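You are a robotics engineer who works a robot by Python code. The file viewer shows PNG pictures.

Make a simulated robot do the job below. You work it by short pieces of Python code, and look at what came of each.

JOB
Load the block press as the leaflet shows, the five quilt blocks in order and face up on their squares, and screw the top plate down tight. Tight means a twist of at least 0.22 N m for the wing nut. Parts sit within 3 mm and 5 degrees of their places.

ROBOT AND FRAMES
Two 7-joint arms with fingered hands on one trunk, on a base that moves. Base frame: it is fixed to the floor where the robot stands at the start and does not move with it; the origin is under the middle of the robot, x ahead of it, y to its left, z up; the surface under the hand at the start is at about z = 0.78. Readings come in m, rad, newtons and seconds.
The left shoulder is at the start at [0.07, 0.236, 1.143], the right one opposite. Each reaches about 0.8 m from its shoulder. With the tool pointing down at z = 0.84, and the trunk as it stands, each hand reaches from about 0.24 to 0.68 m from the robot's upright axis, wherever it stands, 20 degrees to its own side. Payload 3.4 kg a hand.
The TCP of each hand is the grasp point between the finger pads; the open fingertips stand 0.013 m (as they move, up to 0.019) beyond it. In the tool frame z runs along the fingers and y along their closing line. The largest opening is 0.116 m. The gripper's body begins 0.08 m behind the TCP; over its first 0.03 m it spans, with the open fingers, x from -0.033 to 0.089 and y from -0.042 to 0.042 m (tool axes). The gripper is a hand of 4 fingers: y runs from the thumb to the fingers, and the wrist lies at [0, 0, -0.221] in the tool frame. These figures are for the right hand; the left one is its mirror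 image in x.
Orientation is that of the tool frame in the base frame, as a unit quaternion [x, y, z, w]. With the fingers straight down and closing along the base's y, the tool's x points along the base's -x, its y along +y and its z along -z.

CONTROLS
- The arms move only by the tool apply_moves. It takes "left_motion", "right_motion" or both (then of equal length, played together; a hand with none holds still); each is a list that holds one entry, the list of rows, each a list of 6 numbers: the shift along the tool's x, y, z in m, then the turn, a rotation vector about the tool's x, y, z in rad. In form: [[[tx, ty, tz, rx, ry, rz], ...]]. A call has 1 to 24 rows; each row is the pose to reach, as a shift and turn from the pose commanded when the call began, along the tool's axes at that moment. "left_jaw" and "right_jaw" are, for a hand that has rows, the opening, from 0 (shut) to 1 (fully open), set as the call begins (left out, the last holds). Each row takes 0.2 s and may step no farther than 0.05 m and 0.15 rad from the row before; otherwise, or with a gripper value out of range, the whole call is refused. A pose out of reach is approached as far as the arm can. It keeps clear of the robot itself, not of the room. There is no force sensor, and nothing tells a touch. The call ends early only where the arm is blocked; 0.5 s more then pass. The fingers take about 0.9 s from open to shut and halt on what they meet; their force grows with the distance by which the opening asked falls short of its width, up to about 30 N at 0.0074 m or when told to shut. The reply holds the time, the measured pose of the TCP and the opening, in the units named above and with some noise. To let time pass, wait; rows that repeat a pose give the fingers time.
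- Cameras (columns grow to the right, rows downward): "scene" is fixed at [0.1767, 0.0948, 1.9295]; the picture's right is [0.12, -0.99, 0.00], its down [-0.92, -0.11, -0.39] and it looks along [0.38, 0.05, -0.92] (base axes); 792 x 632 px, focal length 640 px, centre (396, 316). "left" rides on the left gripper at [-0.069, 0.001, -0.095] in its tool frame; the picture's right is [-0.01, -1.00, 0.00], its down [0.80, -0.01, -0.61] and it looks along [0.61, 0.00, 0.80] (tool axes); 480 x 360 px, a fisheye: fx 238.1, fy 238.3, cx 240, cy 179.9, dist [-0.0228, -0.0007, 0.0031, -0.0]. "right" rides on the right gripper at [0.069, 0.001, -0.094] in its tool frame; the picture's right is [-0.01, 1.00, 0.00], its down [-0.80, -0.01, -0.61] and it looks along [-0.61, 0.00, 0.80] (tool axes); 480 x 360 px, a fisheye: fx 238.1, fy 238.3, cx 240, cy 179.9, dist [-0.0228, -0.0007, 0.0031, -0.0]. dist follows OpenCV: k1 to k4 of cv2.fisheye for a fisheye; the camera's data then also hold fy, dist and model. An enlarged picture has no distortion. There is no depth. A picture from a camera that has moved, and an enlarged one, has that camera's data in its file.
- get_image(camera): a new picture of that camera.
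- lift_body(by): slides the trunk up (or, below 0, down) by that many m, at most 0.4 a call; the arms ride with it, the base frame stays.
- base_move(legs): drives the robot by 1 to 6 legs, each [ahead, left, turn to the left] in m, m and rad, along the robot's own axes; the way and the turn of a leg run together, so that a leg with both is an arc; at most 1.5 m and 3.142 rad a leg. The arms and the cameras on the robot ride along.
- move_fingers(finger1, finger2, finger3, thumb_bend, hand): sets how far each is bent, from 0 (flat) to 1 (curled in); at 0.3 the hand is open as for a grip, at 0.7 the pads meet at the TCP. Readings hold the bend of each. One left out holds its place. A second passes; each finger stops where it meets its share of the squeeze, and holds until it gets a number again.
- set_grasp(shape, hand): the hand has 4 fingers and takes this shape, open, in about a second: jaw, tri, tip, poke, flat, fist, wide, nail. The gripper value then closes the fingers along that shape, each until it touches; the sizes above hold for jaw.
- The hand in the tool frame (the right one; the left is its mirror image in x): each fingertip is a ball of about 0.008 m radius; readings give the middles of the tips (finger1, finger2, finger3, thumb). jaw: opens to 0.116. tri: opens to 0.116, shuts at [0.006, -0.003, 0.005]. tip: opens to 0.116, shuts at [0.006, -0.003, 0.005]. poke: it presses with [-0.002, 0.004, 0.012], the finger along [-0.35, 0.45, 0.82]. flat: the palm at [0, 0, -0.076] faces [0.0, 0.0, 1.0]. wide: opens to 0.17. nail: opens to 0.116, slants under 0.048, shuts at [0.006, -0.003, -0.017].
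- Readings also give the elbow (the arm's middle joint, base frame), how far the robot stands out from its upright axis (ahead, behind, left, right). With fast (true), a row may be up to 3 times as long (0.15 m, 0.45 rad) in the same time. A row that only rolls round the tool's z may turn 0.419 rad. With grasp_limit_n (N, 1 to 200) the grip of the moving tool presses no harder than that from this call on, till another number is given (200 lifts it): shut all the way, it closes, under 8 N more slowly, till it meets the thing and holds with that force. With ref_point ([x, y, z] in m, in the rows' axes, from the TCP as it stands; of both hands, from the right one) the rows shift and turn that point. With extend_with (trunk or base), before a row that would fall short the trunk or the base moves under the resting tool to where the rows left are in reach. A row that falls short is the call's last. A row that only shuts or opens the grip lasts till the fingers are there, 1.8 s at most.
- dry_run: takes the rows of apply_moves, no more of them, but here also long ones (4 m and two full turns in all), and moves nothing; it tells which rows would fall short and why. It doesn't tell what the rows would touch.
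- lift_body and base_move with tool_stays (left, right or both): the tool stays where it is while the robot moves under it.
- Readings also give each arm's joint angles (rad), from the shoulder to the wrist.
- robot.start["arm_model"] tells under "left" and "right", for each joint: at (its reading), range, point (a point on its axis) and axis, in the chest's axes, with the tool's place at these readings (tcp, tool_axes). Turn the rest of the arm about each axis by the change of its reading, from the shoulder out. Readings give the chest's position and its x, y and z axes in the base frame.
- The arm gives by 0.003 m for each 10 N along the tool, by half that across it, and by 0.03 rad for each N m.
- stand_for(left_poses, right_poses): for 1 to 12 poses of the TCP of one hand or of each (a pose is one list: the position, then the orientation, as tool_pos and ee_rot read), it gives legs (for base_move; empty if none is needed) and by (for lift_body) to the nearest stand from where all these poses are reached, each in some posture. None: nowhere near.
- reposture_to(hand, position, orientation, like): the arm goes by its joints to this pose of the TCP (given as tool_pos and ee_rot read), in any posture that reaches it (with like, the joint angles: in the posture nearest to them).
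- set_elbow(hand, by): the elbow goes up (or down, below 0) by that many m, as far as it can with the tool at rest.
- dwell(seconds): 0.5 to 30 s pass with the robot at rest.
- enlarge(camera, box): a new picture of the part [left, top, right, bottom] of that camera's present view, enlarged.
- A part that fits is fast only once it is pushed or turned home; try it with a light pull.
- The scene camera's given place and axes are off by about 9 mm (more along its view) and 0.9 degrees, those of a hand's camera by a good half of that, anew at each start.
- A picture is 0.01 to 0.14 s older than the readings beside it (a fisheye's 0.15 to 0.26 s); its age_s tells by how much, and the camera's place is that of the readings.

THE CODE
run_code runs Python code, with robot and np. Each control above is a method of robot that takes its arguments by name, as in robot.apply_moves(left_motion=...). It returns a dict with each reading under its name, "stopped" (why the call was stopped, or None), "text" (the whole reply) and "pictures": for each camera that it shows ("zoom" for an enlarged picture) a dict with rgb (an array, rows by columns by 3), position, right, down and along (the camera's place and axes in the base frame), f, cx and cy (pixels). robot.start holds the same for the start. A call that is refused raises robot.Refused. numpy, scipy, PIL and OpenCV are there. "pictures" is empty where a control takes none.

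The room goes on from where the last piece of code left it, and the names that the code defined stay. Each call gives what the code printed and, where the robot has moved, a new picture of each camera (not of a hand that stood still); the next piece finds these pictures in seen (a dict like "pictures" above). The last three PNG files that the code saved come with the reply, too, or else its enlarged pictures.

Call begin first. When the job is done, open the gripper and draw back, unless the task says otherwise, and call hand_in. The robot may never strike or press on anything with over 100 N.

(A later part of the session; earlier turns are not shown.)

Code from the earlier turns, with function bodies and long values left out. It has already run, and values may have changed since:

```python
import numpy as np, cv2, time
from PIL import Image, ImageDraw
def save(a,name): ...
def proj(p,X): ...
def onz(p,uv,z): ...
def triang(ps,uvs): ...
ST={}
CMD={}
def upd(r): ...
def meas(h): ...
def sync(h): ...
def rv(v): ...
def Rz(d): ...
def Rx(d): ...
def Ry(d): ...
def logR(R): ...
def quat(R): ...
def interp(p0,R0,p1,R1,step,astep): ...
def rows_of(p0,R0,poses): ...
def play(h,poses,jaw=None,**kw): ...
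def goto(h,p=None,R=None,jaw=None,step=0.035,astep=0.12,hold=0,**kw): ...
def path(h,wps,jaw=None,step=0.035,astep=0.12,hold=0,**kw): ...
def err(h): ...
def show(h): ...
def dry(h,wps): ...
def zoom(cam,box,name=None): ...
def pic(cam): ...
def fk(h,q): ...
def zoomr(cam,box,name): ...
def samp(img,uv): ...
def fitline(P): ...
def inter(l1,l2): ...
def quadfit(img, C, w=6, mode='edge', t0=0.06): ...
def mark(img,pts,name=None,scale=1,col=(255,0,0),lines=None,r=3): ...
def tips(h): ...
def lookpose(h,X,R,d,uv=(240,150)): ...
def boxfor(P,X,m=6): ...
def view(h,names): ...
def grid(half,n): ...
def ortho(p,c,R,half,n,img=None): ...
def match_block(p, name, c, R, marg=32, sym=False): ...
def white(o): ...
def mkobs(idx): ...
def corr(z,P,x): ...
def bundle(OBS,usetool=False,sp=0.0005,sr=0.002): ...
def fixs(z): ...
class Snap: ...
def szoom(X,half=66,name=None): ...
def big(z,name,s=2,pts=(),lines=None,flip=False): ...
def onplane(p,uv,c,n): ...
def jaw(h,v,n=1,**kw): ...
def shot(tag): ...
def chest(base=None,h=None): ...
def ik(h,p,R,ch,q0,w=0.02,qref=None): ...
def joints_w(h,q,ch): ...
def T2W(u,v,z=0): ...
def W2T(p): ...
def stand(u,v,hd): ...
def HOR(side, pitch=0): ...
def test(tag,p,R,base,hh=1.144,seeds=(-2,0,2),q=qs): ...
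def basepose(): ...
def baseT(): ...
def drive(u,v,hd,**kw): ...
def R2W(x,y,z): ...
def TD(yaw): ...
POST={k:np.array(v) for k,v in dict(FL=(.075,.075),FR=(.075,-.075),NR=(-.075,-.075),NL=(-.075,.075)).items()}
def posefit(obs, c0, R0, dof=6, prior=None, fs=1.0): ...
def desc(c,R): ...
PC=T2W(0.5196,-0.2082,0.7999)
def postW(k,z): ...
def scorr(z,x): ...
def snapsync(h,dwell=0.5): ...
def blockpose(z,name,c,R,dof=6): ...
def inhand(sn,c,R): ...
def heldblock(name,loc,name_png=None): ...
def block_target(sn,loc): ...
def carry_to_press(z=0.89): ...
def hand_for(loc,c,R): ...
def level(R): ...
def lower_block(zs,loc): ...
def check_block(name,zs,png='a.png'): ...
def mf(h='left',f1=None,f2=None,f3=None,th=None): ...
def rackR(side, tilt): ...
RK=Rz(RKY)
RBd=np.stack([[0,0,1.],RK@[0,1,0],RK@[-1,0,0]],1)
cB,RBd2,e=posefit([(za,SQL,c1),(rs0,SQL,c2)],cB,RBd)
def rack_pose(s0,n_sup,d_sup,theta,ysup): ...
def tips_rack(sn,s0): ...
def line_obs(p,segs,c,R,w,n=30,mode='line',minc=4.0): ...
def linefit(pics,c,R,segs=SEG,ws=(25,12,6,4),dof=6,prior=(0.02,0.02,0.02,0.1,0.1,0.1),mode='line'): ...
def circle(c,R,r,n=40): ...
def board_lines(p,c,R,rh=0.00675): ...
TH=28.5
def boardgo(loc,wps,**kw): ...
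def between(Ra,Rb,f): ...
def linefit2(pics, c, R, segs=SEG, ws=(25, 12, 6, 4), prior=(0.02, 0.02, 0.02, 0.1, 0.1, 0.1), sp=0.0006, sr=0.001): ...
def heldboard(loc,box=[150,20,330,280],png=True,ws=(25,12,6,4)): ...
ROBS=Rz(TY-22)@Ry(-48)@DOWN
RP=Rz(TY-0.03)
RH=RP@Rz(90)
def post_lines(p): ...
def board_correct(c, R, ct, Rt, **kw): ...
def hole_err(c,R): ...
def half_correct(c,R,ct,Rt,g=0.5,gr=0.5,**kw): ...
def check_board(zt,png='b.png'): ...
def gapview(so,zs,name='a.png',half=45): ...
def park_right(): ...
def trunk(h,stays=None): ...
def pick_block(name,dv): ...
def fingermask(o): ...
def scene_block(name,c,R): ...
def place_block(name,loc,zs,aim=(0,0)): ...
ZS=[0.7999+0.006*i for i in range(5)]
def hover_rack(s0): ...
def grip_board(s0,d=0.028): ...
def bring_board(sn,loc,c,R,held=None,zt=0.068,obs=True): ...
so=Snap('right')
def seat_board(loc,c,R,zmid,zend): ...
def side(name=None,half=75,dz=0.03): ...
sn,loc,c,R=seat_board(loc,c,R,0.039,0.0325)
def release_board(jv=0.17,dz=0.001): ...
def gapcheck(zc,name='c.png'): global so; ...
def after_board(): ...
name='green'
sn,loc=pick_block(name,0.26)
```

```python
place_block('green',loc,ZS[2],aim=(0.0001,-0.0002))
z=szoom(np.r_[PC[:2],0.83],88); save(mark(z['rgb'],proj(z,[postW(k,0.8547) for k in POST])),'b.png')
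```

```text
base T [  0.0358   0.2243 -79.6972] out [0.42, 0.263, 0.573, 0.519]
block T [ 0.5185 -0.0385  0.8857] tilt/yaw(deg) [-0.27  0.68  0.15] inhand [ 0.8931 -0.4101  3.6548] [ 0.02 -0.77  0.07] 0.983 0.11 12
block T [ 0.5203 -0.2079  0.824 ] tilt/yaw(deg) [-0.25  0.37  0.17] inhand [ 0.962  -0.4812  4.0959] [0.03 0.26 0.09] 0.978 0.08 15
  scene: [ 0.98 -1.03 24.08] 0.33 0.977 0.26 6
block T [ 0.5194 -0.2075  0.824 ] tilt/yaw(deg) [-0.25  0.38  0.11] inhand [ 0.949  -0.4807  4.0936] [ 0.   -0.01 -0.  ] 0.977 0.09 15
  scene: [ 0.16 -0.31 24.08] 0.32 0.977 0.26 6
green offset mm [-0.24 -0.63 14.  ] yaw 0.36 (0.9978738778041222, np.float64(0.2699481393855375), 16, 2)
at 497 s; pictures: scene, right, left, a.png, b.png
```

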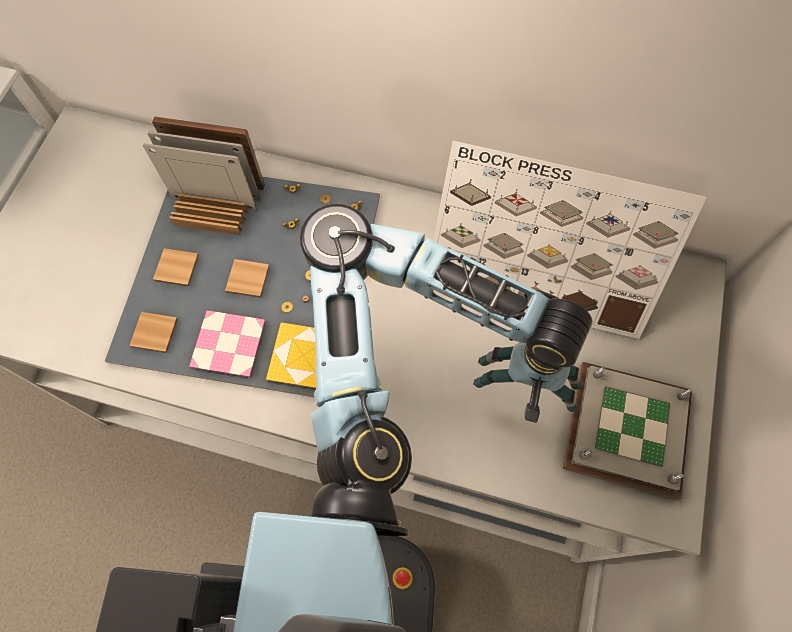

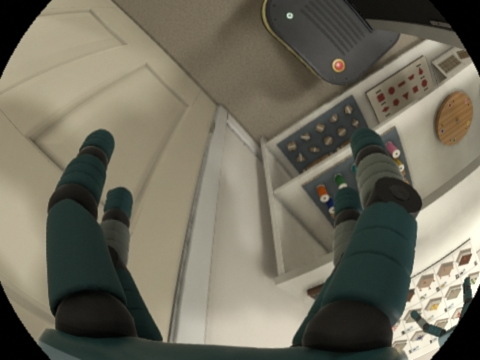

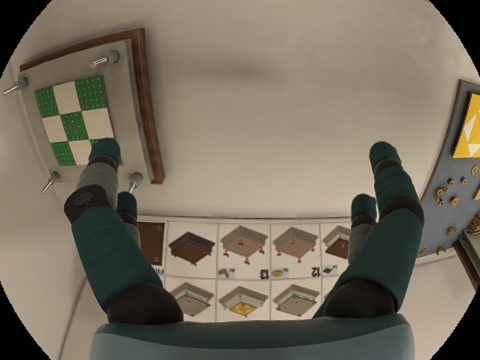

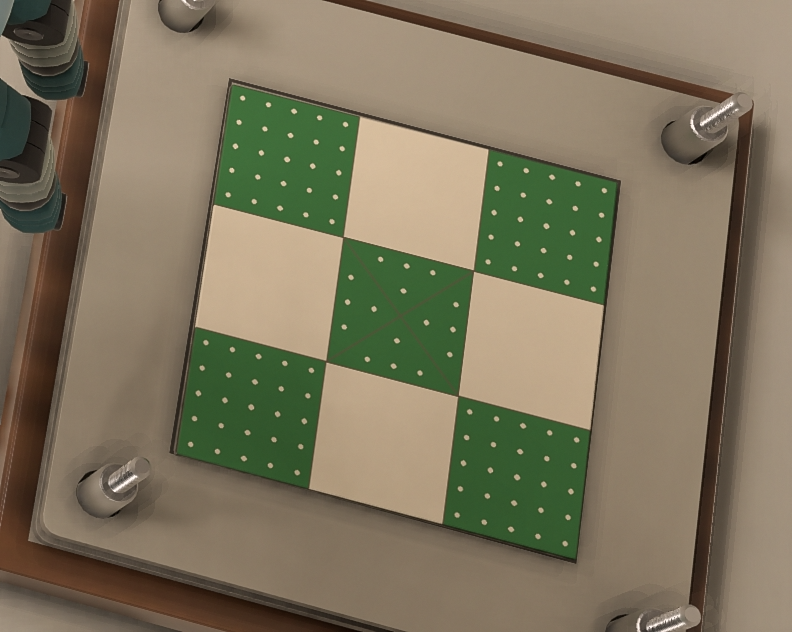

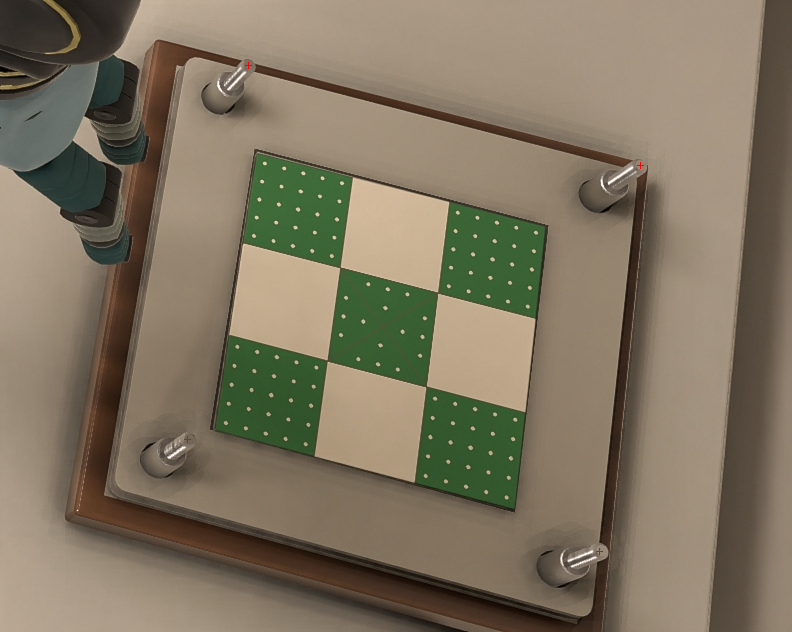

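```python
s0=0.0548
sn,c,R,top=hover_rack(s0)
def insert_fingers(s0,d=0.028):
    goto('left',*rack_pose(s0,0.015,-0.012,TH,0.028),step=0.015)
    sn=snapsync('left'); print(tips_rack(sn,s0).ravel())
    path('left',[rack_pose(s0,0.0148,-0.008,TH,0.028),rack_pose(s0,0.0148,0.010,TH,0.028),rack_pose(s0,0.0165,d,TH,0.028)],step=0.004)
    sn=Snap('left'); t=tips_rack(sn,s0); print(t.ravel())
    assert t[2:,2].max()<-d*1000+4
insert_fingers(s0)
def pt(tag): print(tag,ST['left_bend'],(tips('left')[:,1:]*1000).ravel())
mf(f1=0.83,f2=0.83); pt('curl'); mf(f3=0.72,th=0.72); pt('squeeze'); upd(robot.dwell(seconds=2)); pt('wait')
mf(f1=0.7,f2=0.7); pt('upper .7'); upd(robot.dwell(seconds=2)); pt('wait')
mf(f3=0.6,th=0.6); pt('lower .6'); upd(robot.dwell(seconds=2)); pt('wait')
mf(f3=0.56,th=0.56); pt('lower .56'); upd(robot.dwell(seconds=1)); pt('wait')
```

```text
base T [  0.0397   0.9484 -79.5368] out [0.403, 0.263, 0.547, 0.52]
[[-18.7  22.    4.2]
 [ 19.3  22.7   4.6]
 [ 19.5 -28.6   5.6]
 [-18.8 -27.9   4.7]]
board [53.327 -1.067  1.398] [ 0.0548  0.2663 -0.1531] (0.05, [92, 117], 207, array([-0.3,  0.3,  0.3])) top [-1.0984 -1.1458  1.3785]
[-28.4368  18.9031 -11.9695 -28.8851 -19.096  -12.6889  16.597  -19.3477  11.0607  15.5773  18.9526  11.5469]
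[-27.8835  18.6727 -52.2364 -28.3556 -19.3307 -52.651   17.3301 -19.4185 -29.2941  16.3323  18.885  -29.1024]
curl [0.82, 0.83, 0.56, 0.56] [-10.2 -10.5  -9.2 -12.1 -28.6   5.6 -27.9   4.7]
squeeze [0.8, 0.81, 0.63, 0.68] [ -7.5 -10.1  -7.3  -9.4 -17.2   6.7 -16.1   8.8]
wait [0.8, 0.81, 0.63, 0.68] [ -7.5 -10.1  -7.3  -9.4 -17.2   6.7 -16.1   8.8]
upper .7 [0.7, 0.7, 0.63, 0.68] [  8.2   5.    8.2   5.1 -17.8   5.5 -16.4   8.8]
wait [0.7, 0.7, 0.63, 0.68] [  8.2   5.    9.2   5.1 -17.8   5.5 -16.4   8.8]
lower .6 [0.7, 0.7, 0.6, 0.6] [  8.2   5.    9.2   5.1 -21.9   4.5 -22.9   4.8]
wait [0.7, 0.7, 0.6, 0.6] [  8.2   5.    9.2   5.1 -21.9   4.5 -22.9   4.8]
lower .56 [0.7, 0.7, 0.56, 0.56] [  8.2   5.    9.2   5.1 -28.6   5.6 -28.7   4.9]
wait [0.7, 0.7, 0.56, 0.56] [  8.2   5.    9.2   5.1 -28.6   5.6 -28.7   4.9]
at 527 s; pictures: scene, right, left, a.png
```

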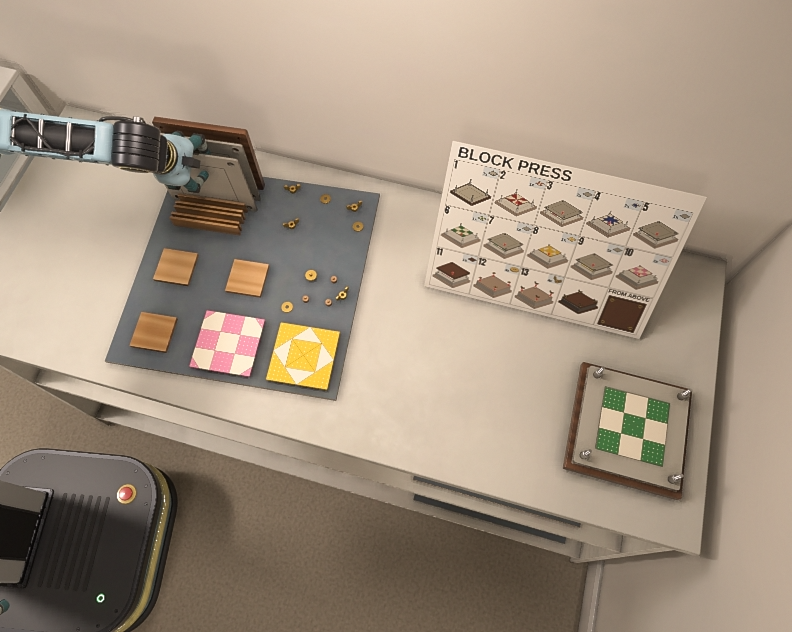

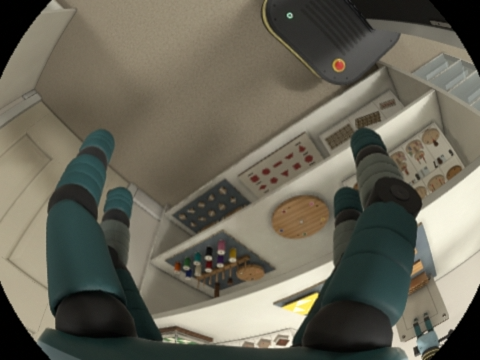

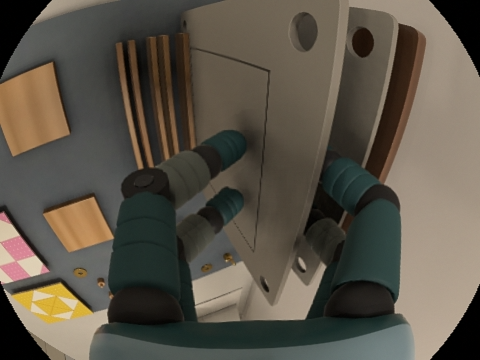

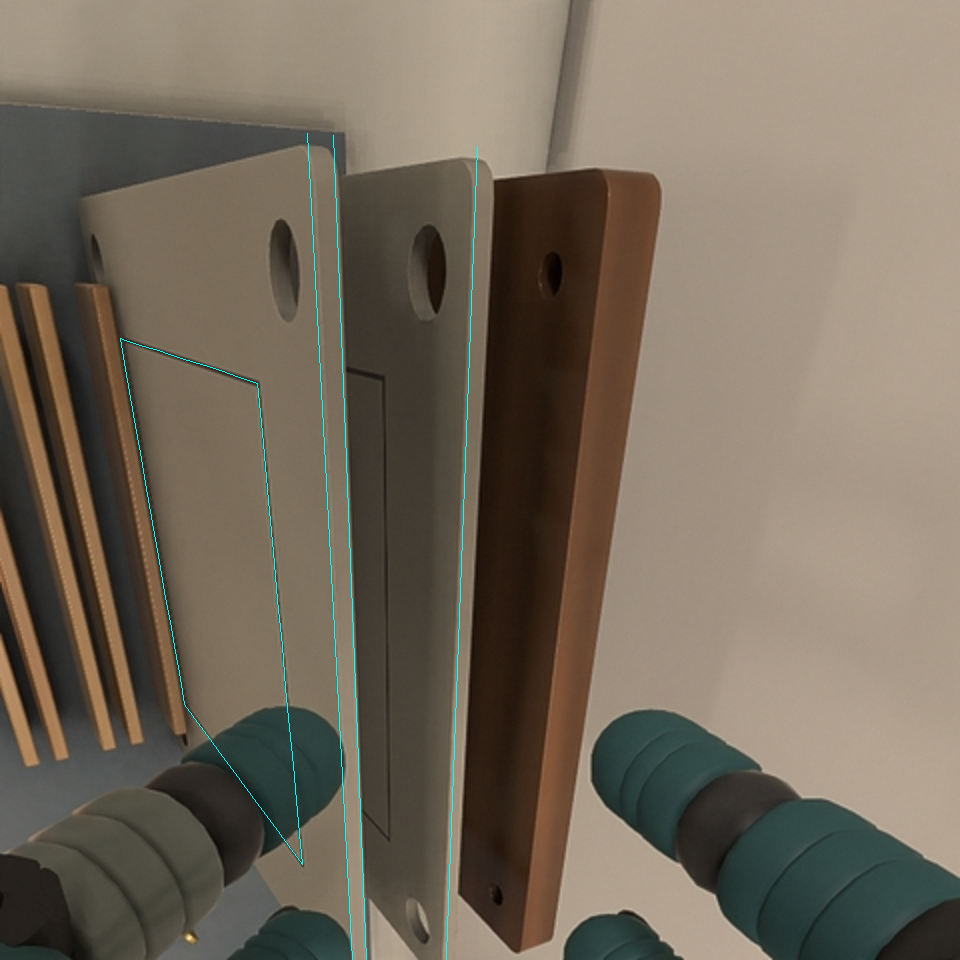

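```python
def squeeze_lift(s0):
    mf(f1=0.83,f2=0.83); mf(f3=0.72,th=0.72); sn=Snap('left'); pt('grip')
    loc=inhand(sn,cB+RK@[s0-0.002,0,0],RBd)
    sn,loc,c,R=heldboard(loc,png=False)
    goto('left',CMD['left'][0]+RK@[0.001,0,0.046],step=0.007)
    sn,loc,c,R=heldboard(loc,png=False); print((c-cB)@RK*1000,np.degrees(logR(R@RBd.T))); show('left')
    assert c[2]>cB[2]+0.036 and loc[0][2]<0.064
    return sn,loc,c,R
sn,loc,c,R=squeeze_lift(s0)
sn,loc,c,R=bring_board(sn,loc,c,R)
so=Snap('right'); side('c.png')
```

```text
grip [0.8, 0.8, 0.63, 0.68] [ -7.3 -10.   -6.9  -9.9 -17.2   5.8 -16.3   7. ]
board d(mm) [235.1  882.52  76.91] rot [ 73.1  -65.69 -64.29] inhand [-0.1 17.6 54. ] drot [ 1.35 -0.07  0.07] (0.06, [80, 77], 155, array([0.3, 0.6, 0.3])) [ -7.3 -10.   -6.9  -9.9 -17.2   5.8 -16.3   7. ]
board d(mm) [242.16 881.99 117.33] rot [ 74.54 -68.04 -61.25] inhand [ 1.5 15.2 57.2] drot [ 2.8   0.89 -1.08] (0.05, [85, 82], 157, array([ 0.2,  0.1, -0.1])) [ -6.   -9.1  -6.9  -9.9 -17.2   5.8 -15.    7.1]
[58.7919 -1.9709 40.9496] [-1.7677 -4.19    0.683 ]
left pos [0.8466 0.5458 0.9748] errmm [-0.7  1.2 -0.5] errdeg [-0.39  0.26 -0.06] gap 0.0039 q [ 0.98  1.63 -0.92  1.61  1.12 -1.58 -1.67] elbow [0.7049, 0.8583, 1.1488]
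base T [  0.0414   0.4398 -79.6972] out [0.46, 0.263, 0.566, 0.52]
board d(mm) [  2.1  230.09  99.95] rot [1.11 1.67 1.14] inhand [ 2.5 14.  55.5] drot [ 0.88  0.38 -2.05] (0.09, [83, 120], 202, array([-0.9,  0.4, -0.3])) [ -6.   -9.1  -8.7 -11.8 -17.6   5.7 -15.    7.1]
board d(mm) [ 1.66 -0.13 68.8 ] rot [-0.46  0.28  0.19] inhand [ 2.6 14.  55.3] drot [-0.05 -0.03 -0.26] (0.09, [83, 105], 185, array([-0.1,  0.1,  0.4])) [ -6.   -9.1  -8.7 -11.8 -17.6   5.7 -15.    7.1]
left pos [ 0.488  -0.2336  0.8781] errmm [ 0.4 -0.2  1.5] errdeg [-0.44  0.03  0.07] gap 0.0039 q [ 1.28  1.28 -1.33  1.66  1.04 -0.4   0.43] elbow [0.6047, 0.2659, 0.978]
[ 1.41  0.11  1.91  0.12  1.91 -0.38  1.41 -0.38]
at 556 s; pictures: scene, right, left, a.png, b.png, c.png
```

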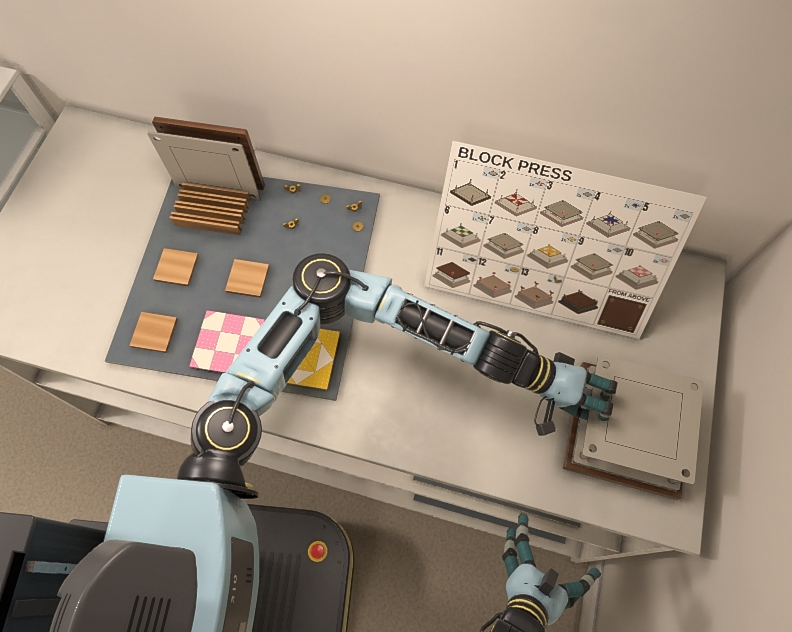

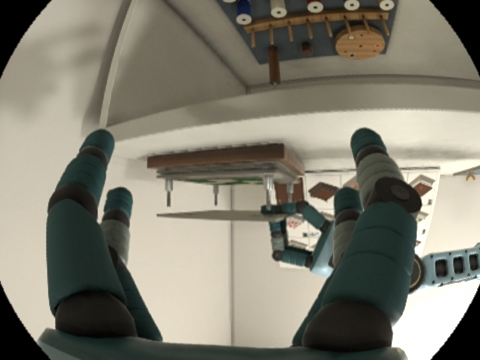

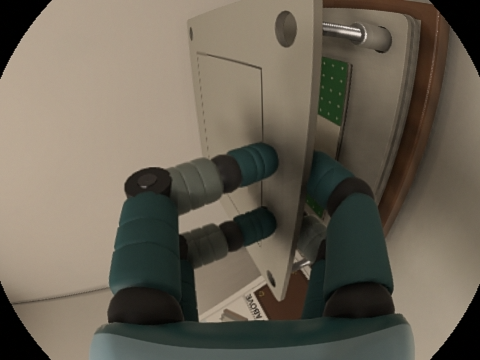

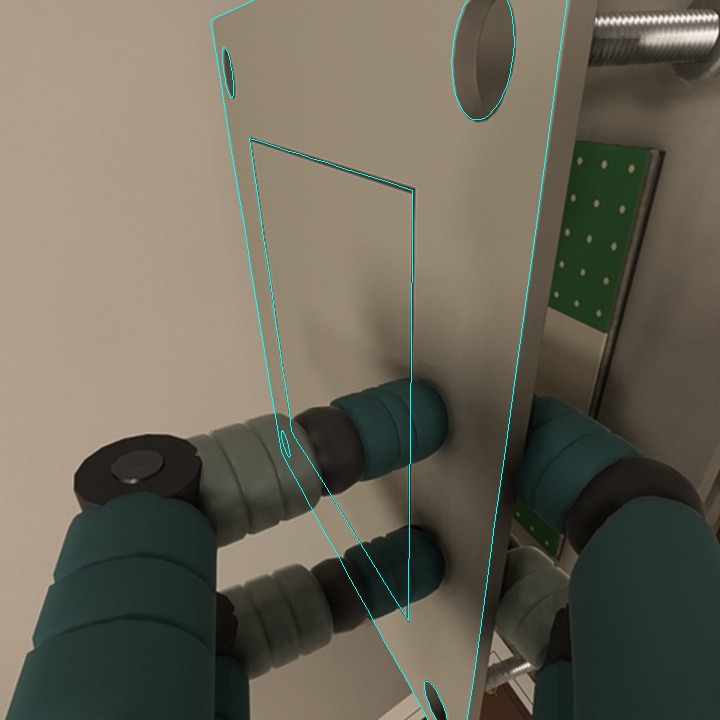

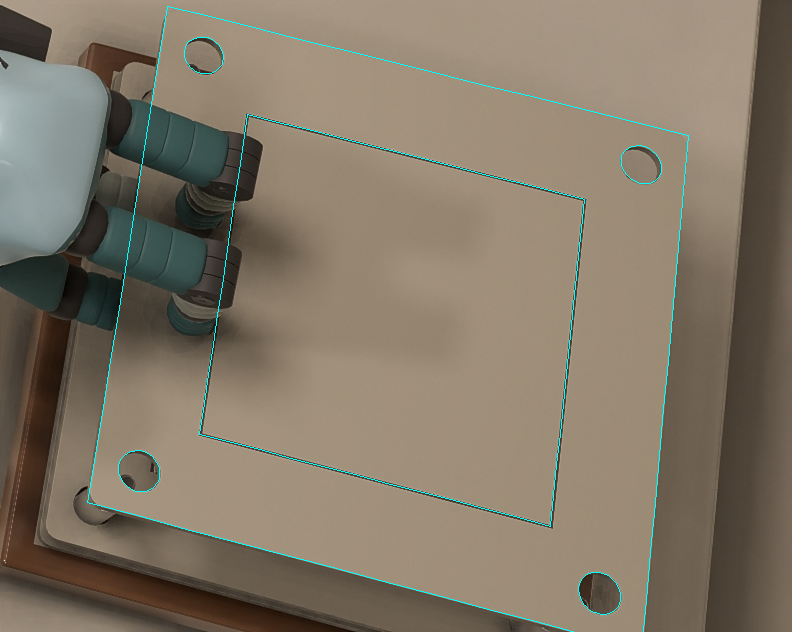

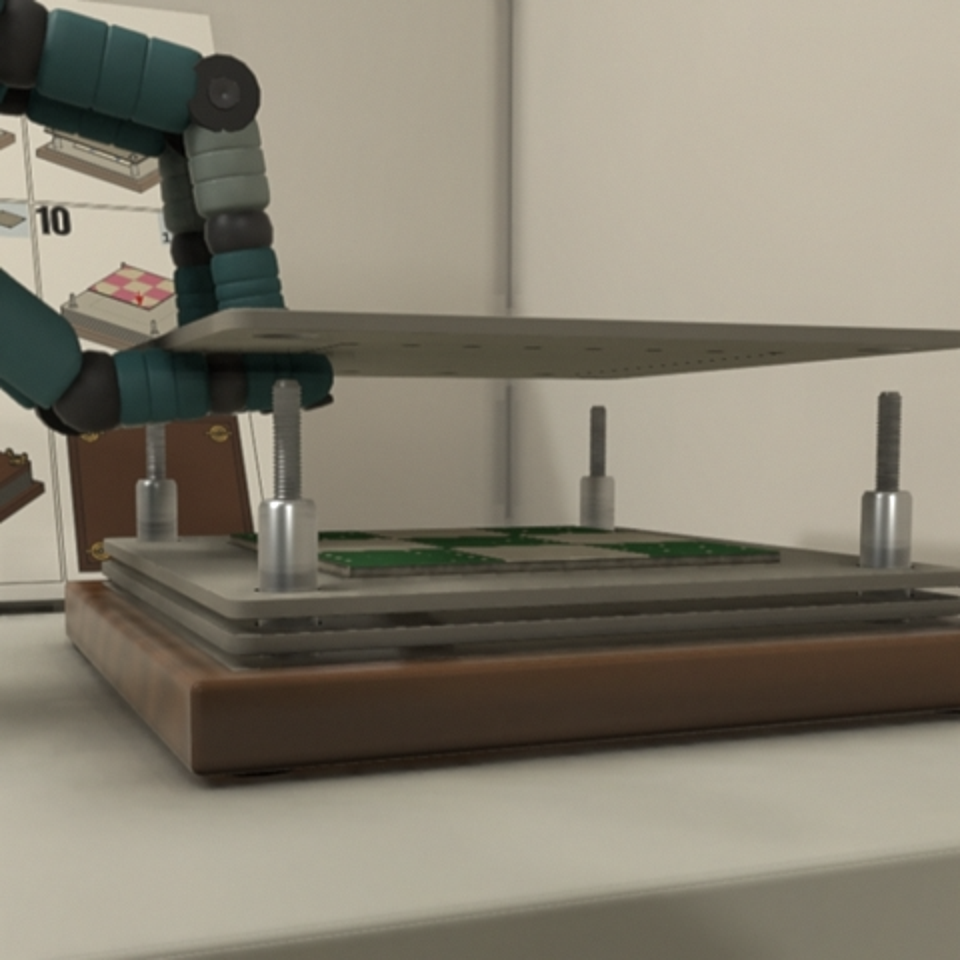

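```python
def seat_board(loc,c,R,zmid,zend,tilt=4):
    Rt=RP@Rx(tilt)@Rz(90)
    board_correct(c,R,c+(PC+[0,0,c[2]-PC[2]]-c)*0.7,Rt)
    goto('left',CMD['left'][0]+[0,0,PC[2]+zmid-c[2]],step=0.006)
    for i in range(5):
        sn,loc,c,R=heldboard(loc,ws=(10,6,4),png=False); e=hole_err(c,R); print(e.round(2).ravel())
        if np.abs(e).max()<0.75 or i==4: break
        half_correct(c,R,PC+[0,0,zmid],Rt,hold=1)
    assert np.abs(e).max()<1.1
    goto('left',CMD['left'][0]+[0,0,PC[2]+zend-c[2]],step=0.002)
    sn,loc,c,R=heldboard(loc,ws=(15,8,4),png=False); print(hole_err(c,R).round(2).ravel())
    return sn,loc,c,R
def release_board():
    a0=side(); mf(f1=0.66,f2=0.66); pt('open'); a1=side()
    goto('left',CMD['left'][0]+T2W(0,0.024,0),step=0.004); a2=side()
    goto('left',CMD['left'][0]+T2W(0,0.024,0),step=0.002)
    goto('left',CMD['left'][0]+T2W(0,0.04,0.01),step=0.01); upd(robot.dwell(seconds=2)); a4=side()
    save(np.vstack([np.hstack([a0,a1]),np.hstack([a2,a4])]),'a.png')
sn,loc,c,R=seat_board(loc,c,R,0.042,0.034)
release_board(); check_board(ZS[3])
```

```text
board d(mm) [ 0.51 -0.94 41.84] rot [ 4.14 -0.13 -0.23] inhand [ 2.8 14.1 55.7] drot [-0.08  0.03  0.  ] (0.09, [82, 110], 190, array([-0.6,  0.1, -0.2])) [ -6.   -9.1  -8.7 -11.8 -17.6   5.7 -15.    7.1]
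[ 0.8  -1.44  0.22 -1.04  0.22 -0.44  0.8  -0.83]
board d(mm) [ 0.09 -0.06 42.  ] rot [ 4.15 -0.11 -0.21] inhand [ 2.7 14.  55.4] drot [ 0.03 -0.04 -0.07] (0.13, [84, 108], 188, array([-0.3,  0. ,  0.3])) [ -6.   -9.1  -8.7 -11.8 -17.6   5.7 -15.    7.1]
[ 0.36 -0.54 -0.18 -0.15 -0.18  0.42  0.36  0.02]
board d(mm) [ 0.14  0.1  34.59] rot [ 4.04 -0.   -0.04] inhand [ 2.9 14.1 55.2] drot [-0.07  0.15 -0.11] (0.1, [83, 110], 191, array([-0.8, -0.2,  0.1])) [ -6.   -9.1  -8.7 -11.8 -17.6   5.7 -15.    7.1]
[ 0.19 -0.13  0.1   0.24  0.1   0.33  0.19 -0.04]
open [0.66, 0.66, 0.63, 0.69] [ 14.6   3.2  15.    3.  -18.7   7.2 -15.    7.1]
board d(mm) [ 0.69 -0.85 18.05] rot [-0.02  0.06  0.1 ] (0.15, [120], 120, array([], dtype=float64))
at 571 s; pictures: scene, left, a.png, b.png
```

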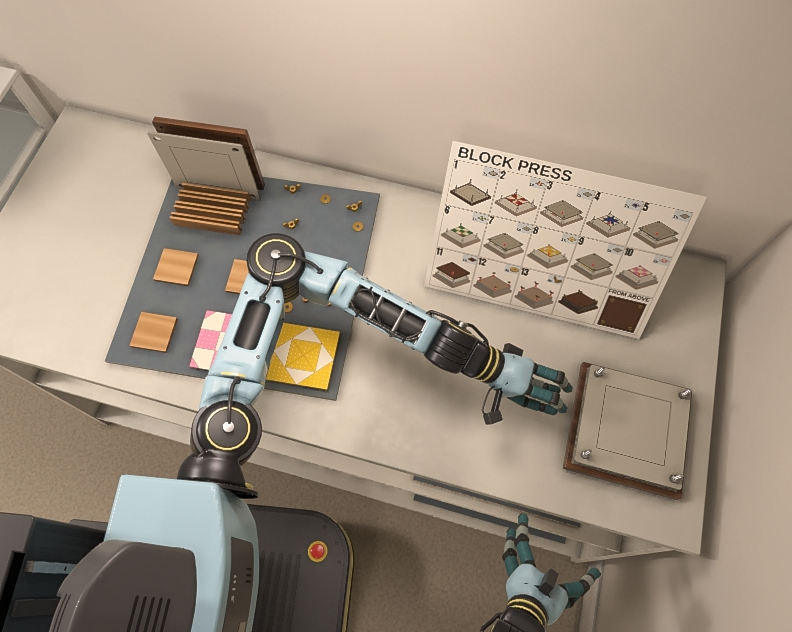

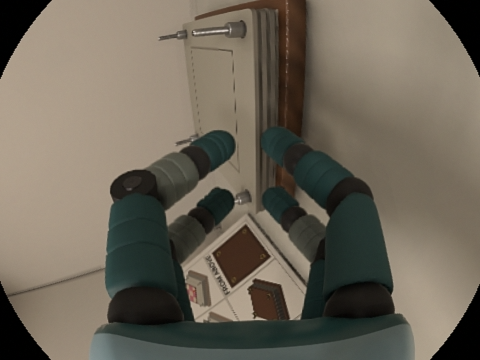

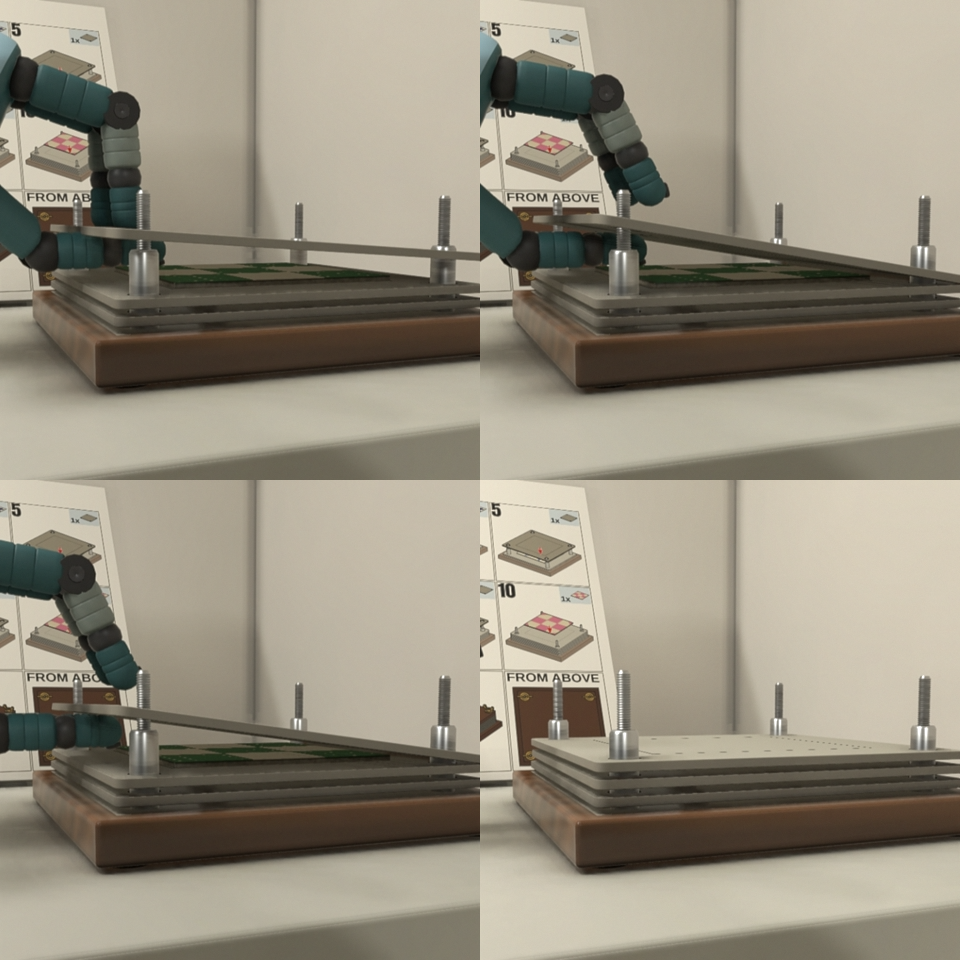

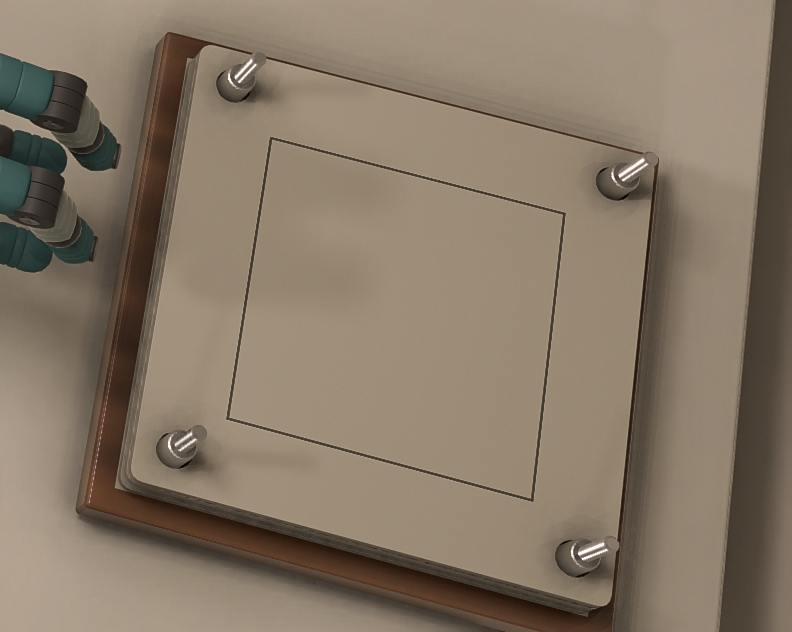

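```python
gapcheck(0.812)
def front_ortho(u,vc,hw,name,zr=(0.795,0.86),res=0.00005,half=22):
    z=so.at(np.r_[(PC+RP@[u,vc,0])[:2],np.mean(zr)],half)
    vv=np.arange(vc+hw,vc-hw,-res); zz=np.arange(zr[1],zr[0],-res)
    V,Z=np.meshgrid(vv,zz); X=np.stack([np.full_like(V,u),V,Z],-1).reshape(-1,3)@RP.T+[PC[0],PC[1],0]
    uv=proj(z,X).reshape(V.shape+(2,))
    o=cv2.remap(z['rgb'],(uv[...,0]-.5).astype(np.float32),(uv[...,1]-.5).astype(np.float32),cv2.INTER_CUBIC)
    for k in np.arange(zr[0],zr[1],0.005):
        y=int(round((zr[1]-k)/res))
        if y<o.shape[0]: o[y,:30]=(255,0,0); cv2.putText(o,'%.3f'%k,(32,y+4),0,0.5,(255,0,0),1)
    if name: save(o,name)
    return o
o1=front_ortho(-0.075,0.075,0.018,None,half=30); o2=front_ortho(-0.09,0.0,0.01,None,half=30)
save(np.hstack([o1,o2]),'a.png')
```

```text
marks 265 834 posts 193 987
at 572 s; pictures: scene, right, c.png, a.png
```

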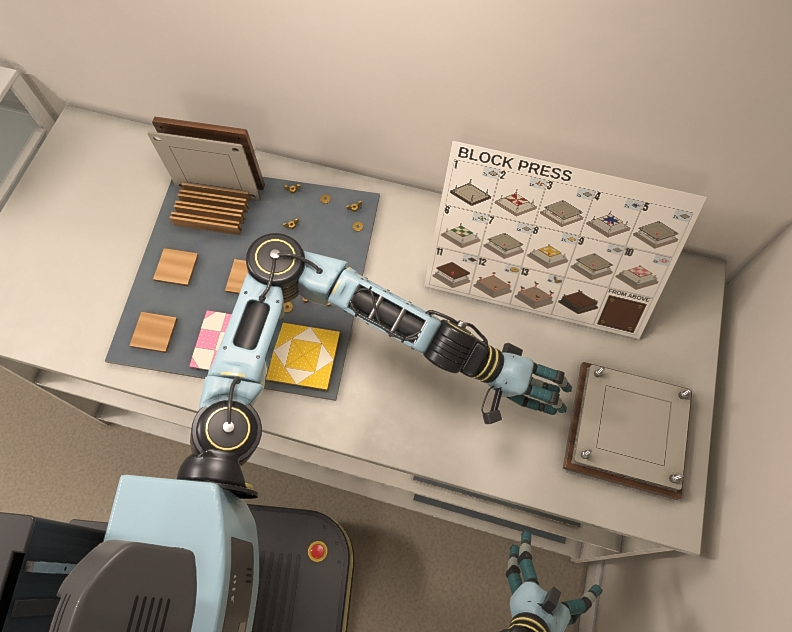

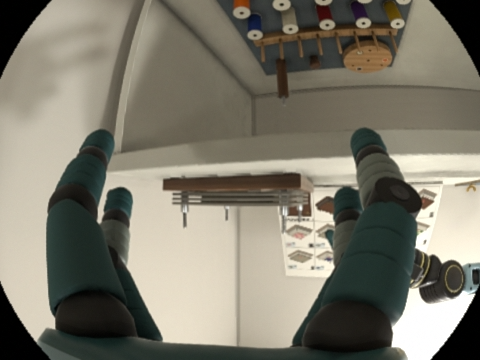

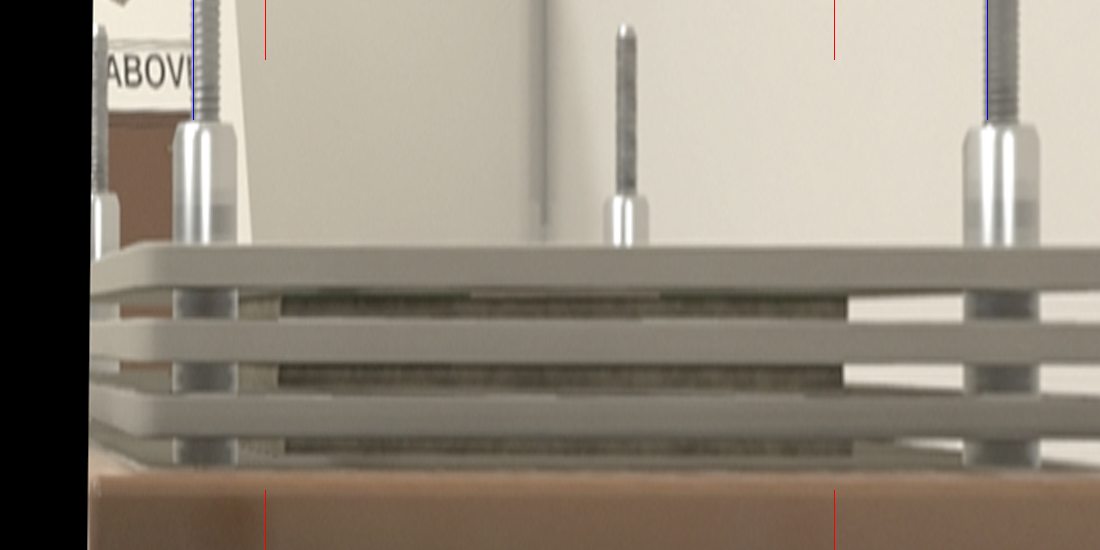

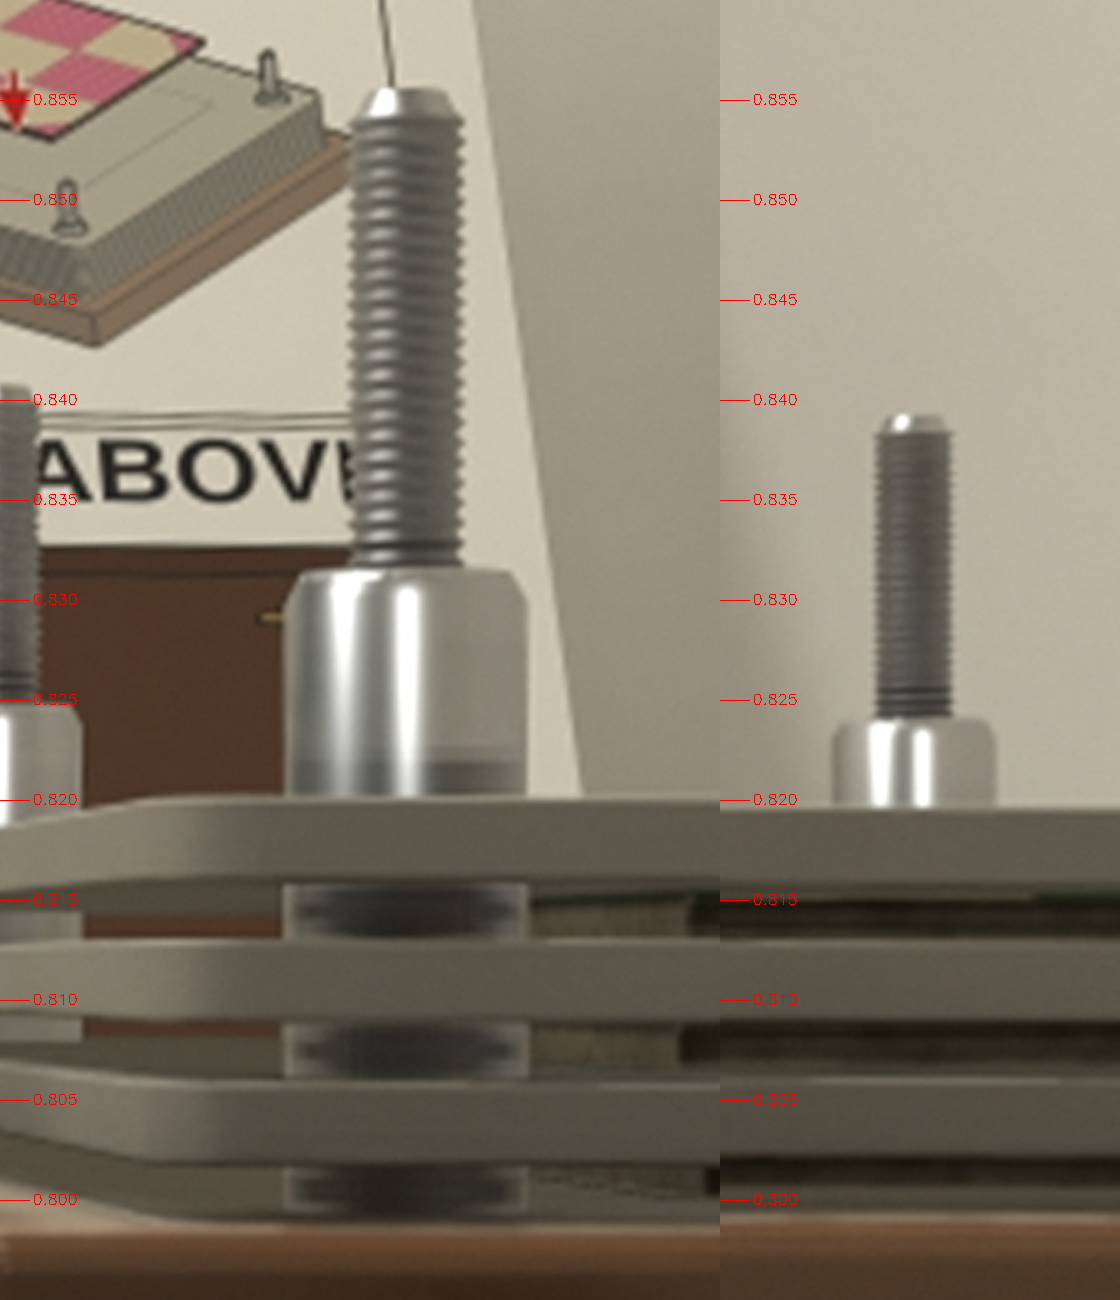

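```python
ZS=[0.7999+0.0068*i for i in range(5)]
def check_block(name,zs,png='a.png'):
    z=szoom(np.r_[PC[:2],zs],66)
    c,R,s_,e,n_=blockpose(z,name,np.r_[PC[:2],zs+0.0028],RP,3)
    print(name,'offset mm',(W2T(c-PC)*1000).round(2),'yaw',np.degrees(logR(RP.T@R)[2]).round(2),s_,e); save(z['rgb'],png)
    return c,R
check_board(ZS[3])
after_board()
name='yellow'; sn,loc=pick_block(name,0.30)
assert loc[0][2]<0.0045
place_block(name,loc,ZS[3])
```

```text
board d(mm) [-0.04 -0.17 20.38] rot [0.05 0.   0.11] (0.09, [120], 120, array([], dtype=float64))
base T [  0.0385   0.6911 -79.7947] out [0.457, 0.263, 0.571, 0.521]
block T [0.4934 0.3918 0.7988] tilt/yaw(deg) [ 0.24 -0.2   5.8 ] inhand [ 0.1617 -0.0189 51.8709] [ 0.23  0.21 -0.05] 0.998 0.07 16
block T [0.4927 0.392  0.7988] tilt/yaw(deg) [ 0.15 -0.03  5.76] inhand [0.8144 0.0103 4.6913] [0.38 0.18 0.18] 0.994 0.06 16
block T [0.4926 0.3906 0.7989] tilt/yaw(deg) [ 0.16 -0.04  5.8 ] inhand [-0.7729 -0.6008  2.9928] [-0.   -0.01  0.  ] 0.994 0.06 16
block T [0.4929 0.3914 0.803 ] tilt/yaw(deg) [0.43 0.13 6.23] inhand [-0.6276  0.0752  3.7143] [ 0.22 -0.22 -0.44] 0.994 0.05 16
0.1086
base T [  0.0401   0.2193 -79.8806] out [0.415, 0.263, 0.572, 0.521]
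block T [ 0.5183 -0.0409  0.8851] tilt/yaw(deg) [0.42 0.47 0.51] inhand [-0.645   0.1471  4.0214] [-0.02 -0.14  0.01] 0.996 0.09 16
block T [ 0.5187 -0.2076  0.8321] tilt/yaw(deg) [ 0.56 -0.13  0.1 ] inhand [-0.5281  0.2751  4.4024] [ 0.02  0.25 -0.06] 0.996 0.07 16
  scene: [ 0.5  -0.68 32.19] 0.14 0.968 0.58 6
block T [ 0.5187 -0.2076  0.8321] tilt/yaw(deg) [ 0.55 -0.13  0.1 ] inhand [-0.5444  0.2951  4.3967] [-0.01 -0.    0.  ] 0.996 0.07 16
  scene: [ 0.45 -0.7  32.25] 0.12 0.967 0.62 6
block T [ 0.5188 -0.2061  0.833 ] tilt/yaw(deg) [ 0.6  -0.16  0.17] inhand [-0.5468  0.2963  4.3955] [-0.   -0.01  0.  ] 0.996 0.07 16
  scene: [-0.61  0.27 33.07] 0.13 0.968 0.65 6
yellow offset mm [-1.09  0.54 23.2 ] yaw 0.24 0.9993430810936145 0.47671222980118044
at 611 s; pictures: scene, right, left, b.png, a.png
```

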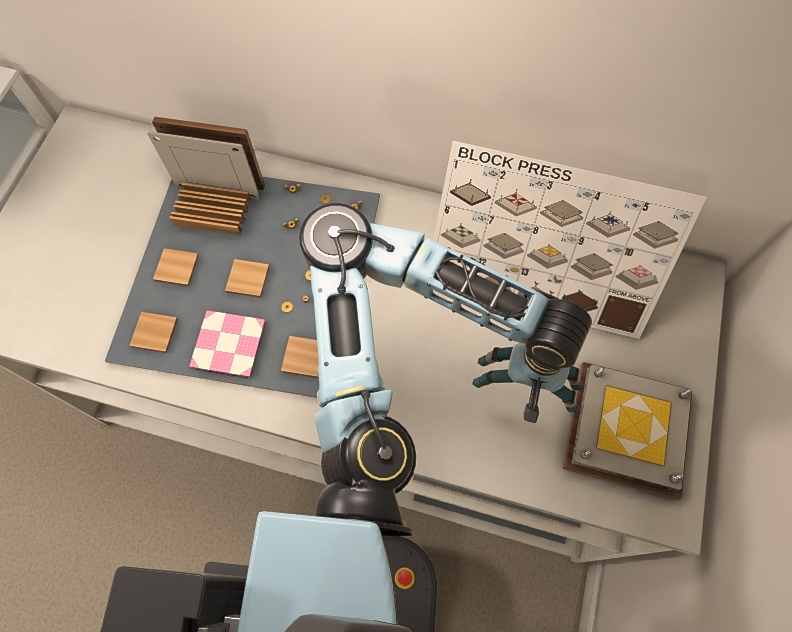

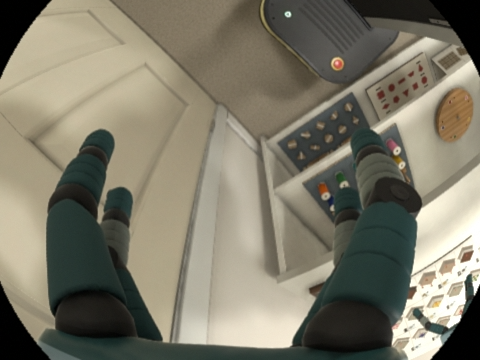

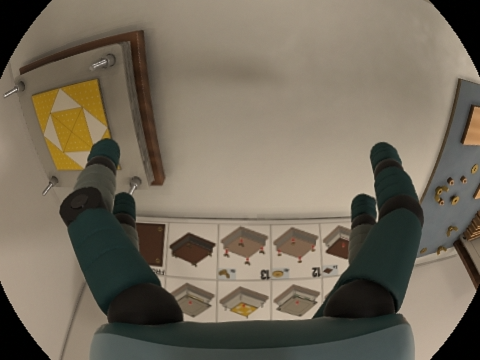

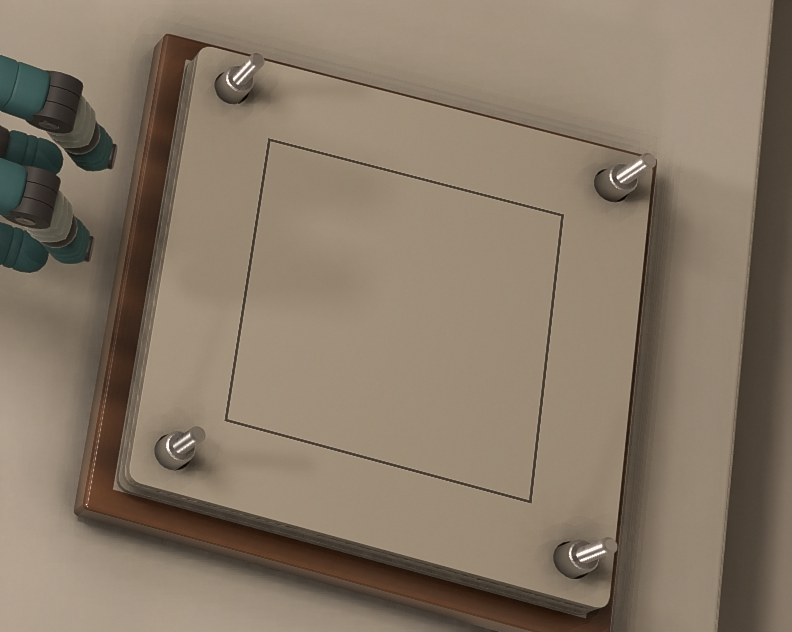

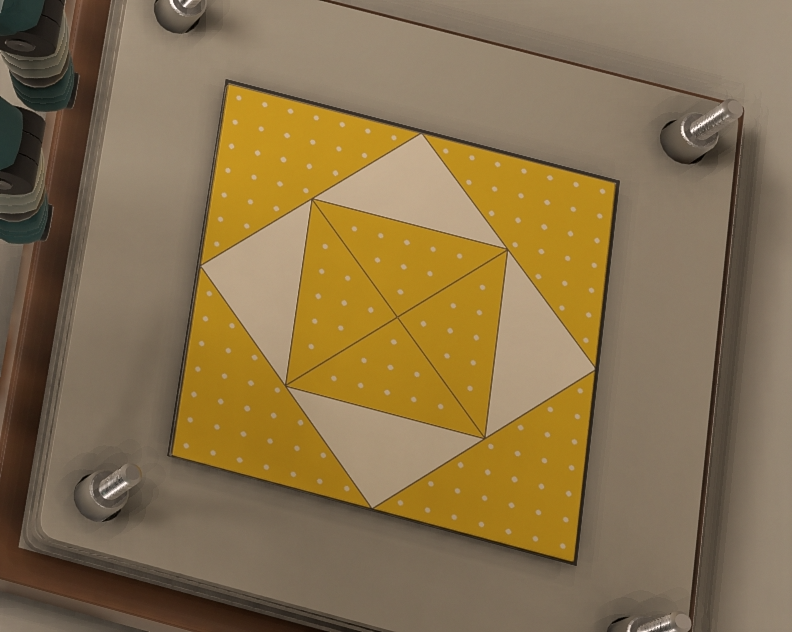

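```python
s0=0.0812
sn,c,R,top=hover_rack(s0)
assert abs(top[0])<0.005
insert_fingers(s0)
sn,loc,c,R=squeeze_lift(s0)
# look at the top plate's front while it stands alone
zp=szoom(cB+RK@[0.108,0,0.0],80)
sn,loc,c,R=bring_board(sn,loc,c,R)
so=Snap('right'); ZPL=szoom(cB+RK@[0.108,0,0.0],80,'c.png')
```

```text
base T [  0.0372   0.9425 -79.6342] out [0.397, 0.263, 0.546, 0.52]
[[-18.7  22.7   5.3]
 [ 20.   21.5   5.1]
 [ 19.1 -28.8   5.2]
 [-17.6 -27.5   4.6]]
board [80.667  -0.887   0.7944] [ 0.0783  0.2659 -0.1201] (0.05, [87, 120], 207, array([-0.3,  0.4,  0.2])) top [-0.157  -1.0024  0.7748]
[-27.153   18.4267 -12.0682 -26.2785 -20.2749 -11.2975  17.9914 -19.4581  12.586   16.6433  17.2449  12.4721]
[-29.2074  19.0947 -52.1967 -28.327  -19.6058 -51.382   15.9266 -18.7549 -27.4694  14.5725  17.9477 -27.6253]
grip [0.8, 0.8, 0.63, 0.68] [ -6.9 -10.8  -6.3  -9.9 -17.1   6.  -15.4   8.3]
board d(mm) [260.47 884.89  77.47] rot [ 73.63 -66.37 -64.03] inhand [ 0.6 17.1 55.1] drot [2.14 0.03 0.19] (0.03, [83, 77], 158, array([0.3, 0.6, 0.4])) [ -6.9 -10.8  -6.3  -9.9 -17.1   6.  -15.4   8.3]
board d(mm) [267.54 884.72 118.84] rot [ 75.85 -67.25 -60.74] inhand [ 1.7 14.5 58. ] drot [ 2.49  0.09 -1.7 ] (0.04, [82, 83], 153, array([0.8, 0. , 0.4])) [ -6.4  -9.2  -8.6  -9.9 -17.1   6.  -16.    8. ]
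[84.3163 -1.9146 42.4608] [-1.1208 -4.7271  1.7303]
left pos [0.8719 0.5429 0.9768] errmm [-1.8 -0.2  1.5] errdeg [-0.03  0.07  0.45] gap 0.0042 q [ 1.04  1.63 -0.99  1.53  1.11 -1.54 -1.74] elbow [0.7027, 0.8486, 1.1569]
base T [  0.0411   0.4433 -79.5827] out [0.448, 0.263, 0.569, 0.521]
board d(mm) [  1.83 229.25  99.83] rot [0.85 2.17 0.97] inhand [ 2.5 13.4 56.6] drot [ 0.75 -0.06 -2.11] (0.08, [83, 120], 201, array([-0.8,  0.2, -0.6])) [ -6.4  -9.2  -9.5 -11.3 -18.7   5.8 -16.    8. ]
board d(mm) [ 1.7  -1.24 70.61] rot [-0.39  0.23  0.13] inhand [ 2.6 13.4 56.4] drot [-0.06  0.03 -0.18] (0.11, [87, 108], 190, array([-0.6,  0.3,  0. ])) [ -6.4  -9.2  -9.5 -11.3 -18.7   5.8 -16.    8. ]
left pos [ 0.4877 -0.2338  0.8802] errmm [ 0.8 -1.3  2.7] errdeg [-0.27  0.08 -0.04] gap 0.0043 q [ 1.37  1.27 -1.44  1.67  0.96 -0.39  0.52] elbow [0.6025, 0.2644, 0.9873]
[ 1.53 -1.07  1.88 -1.07  1.88 -1.41  1.53 -1.41]
at 658 s; pictures: scene, right, left, a.png, b.png, c.png
```

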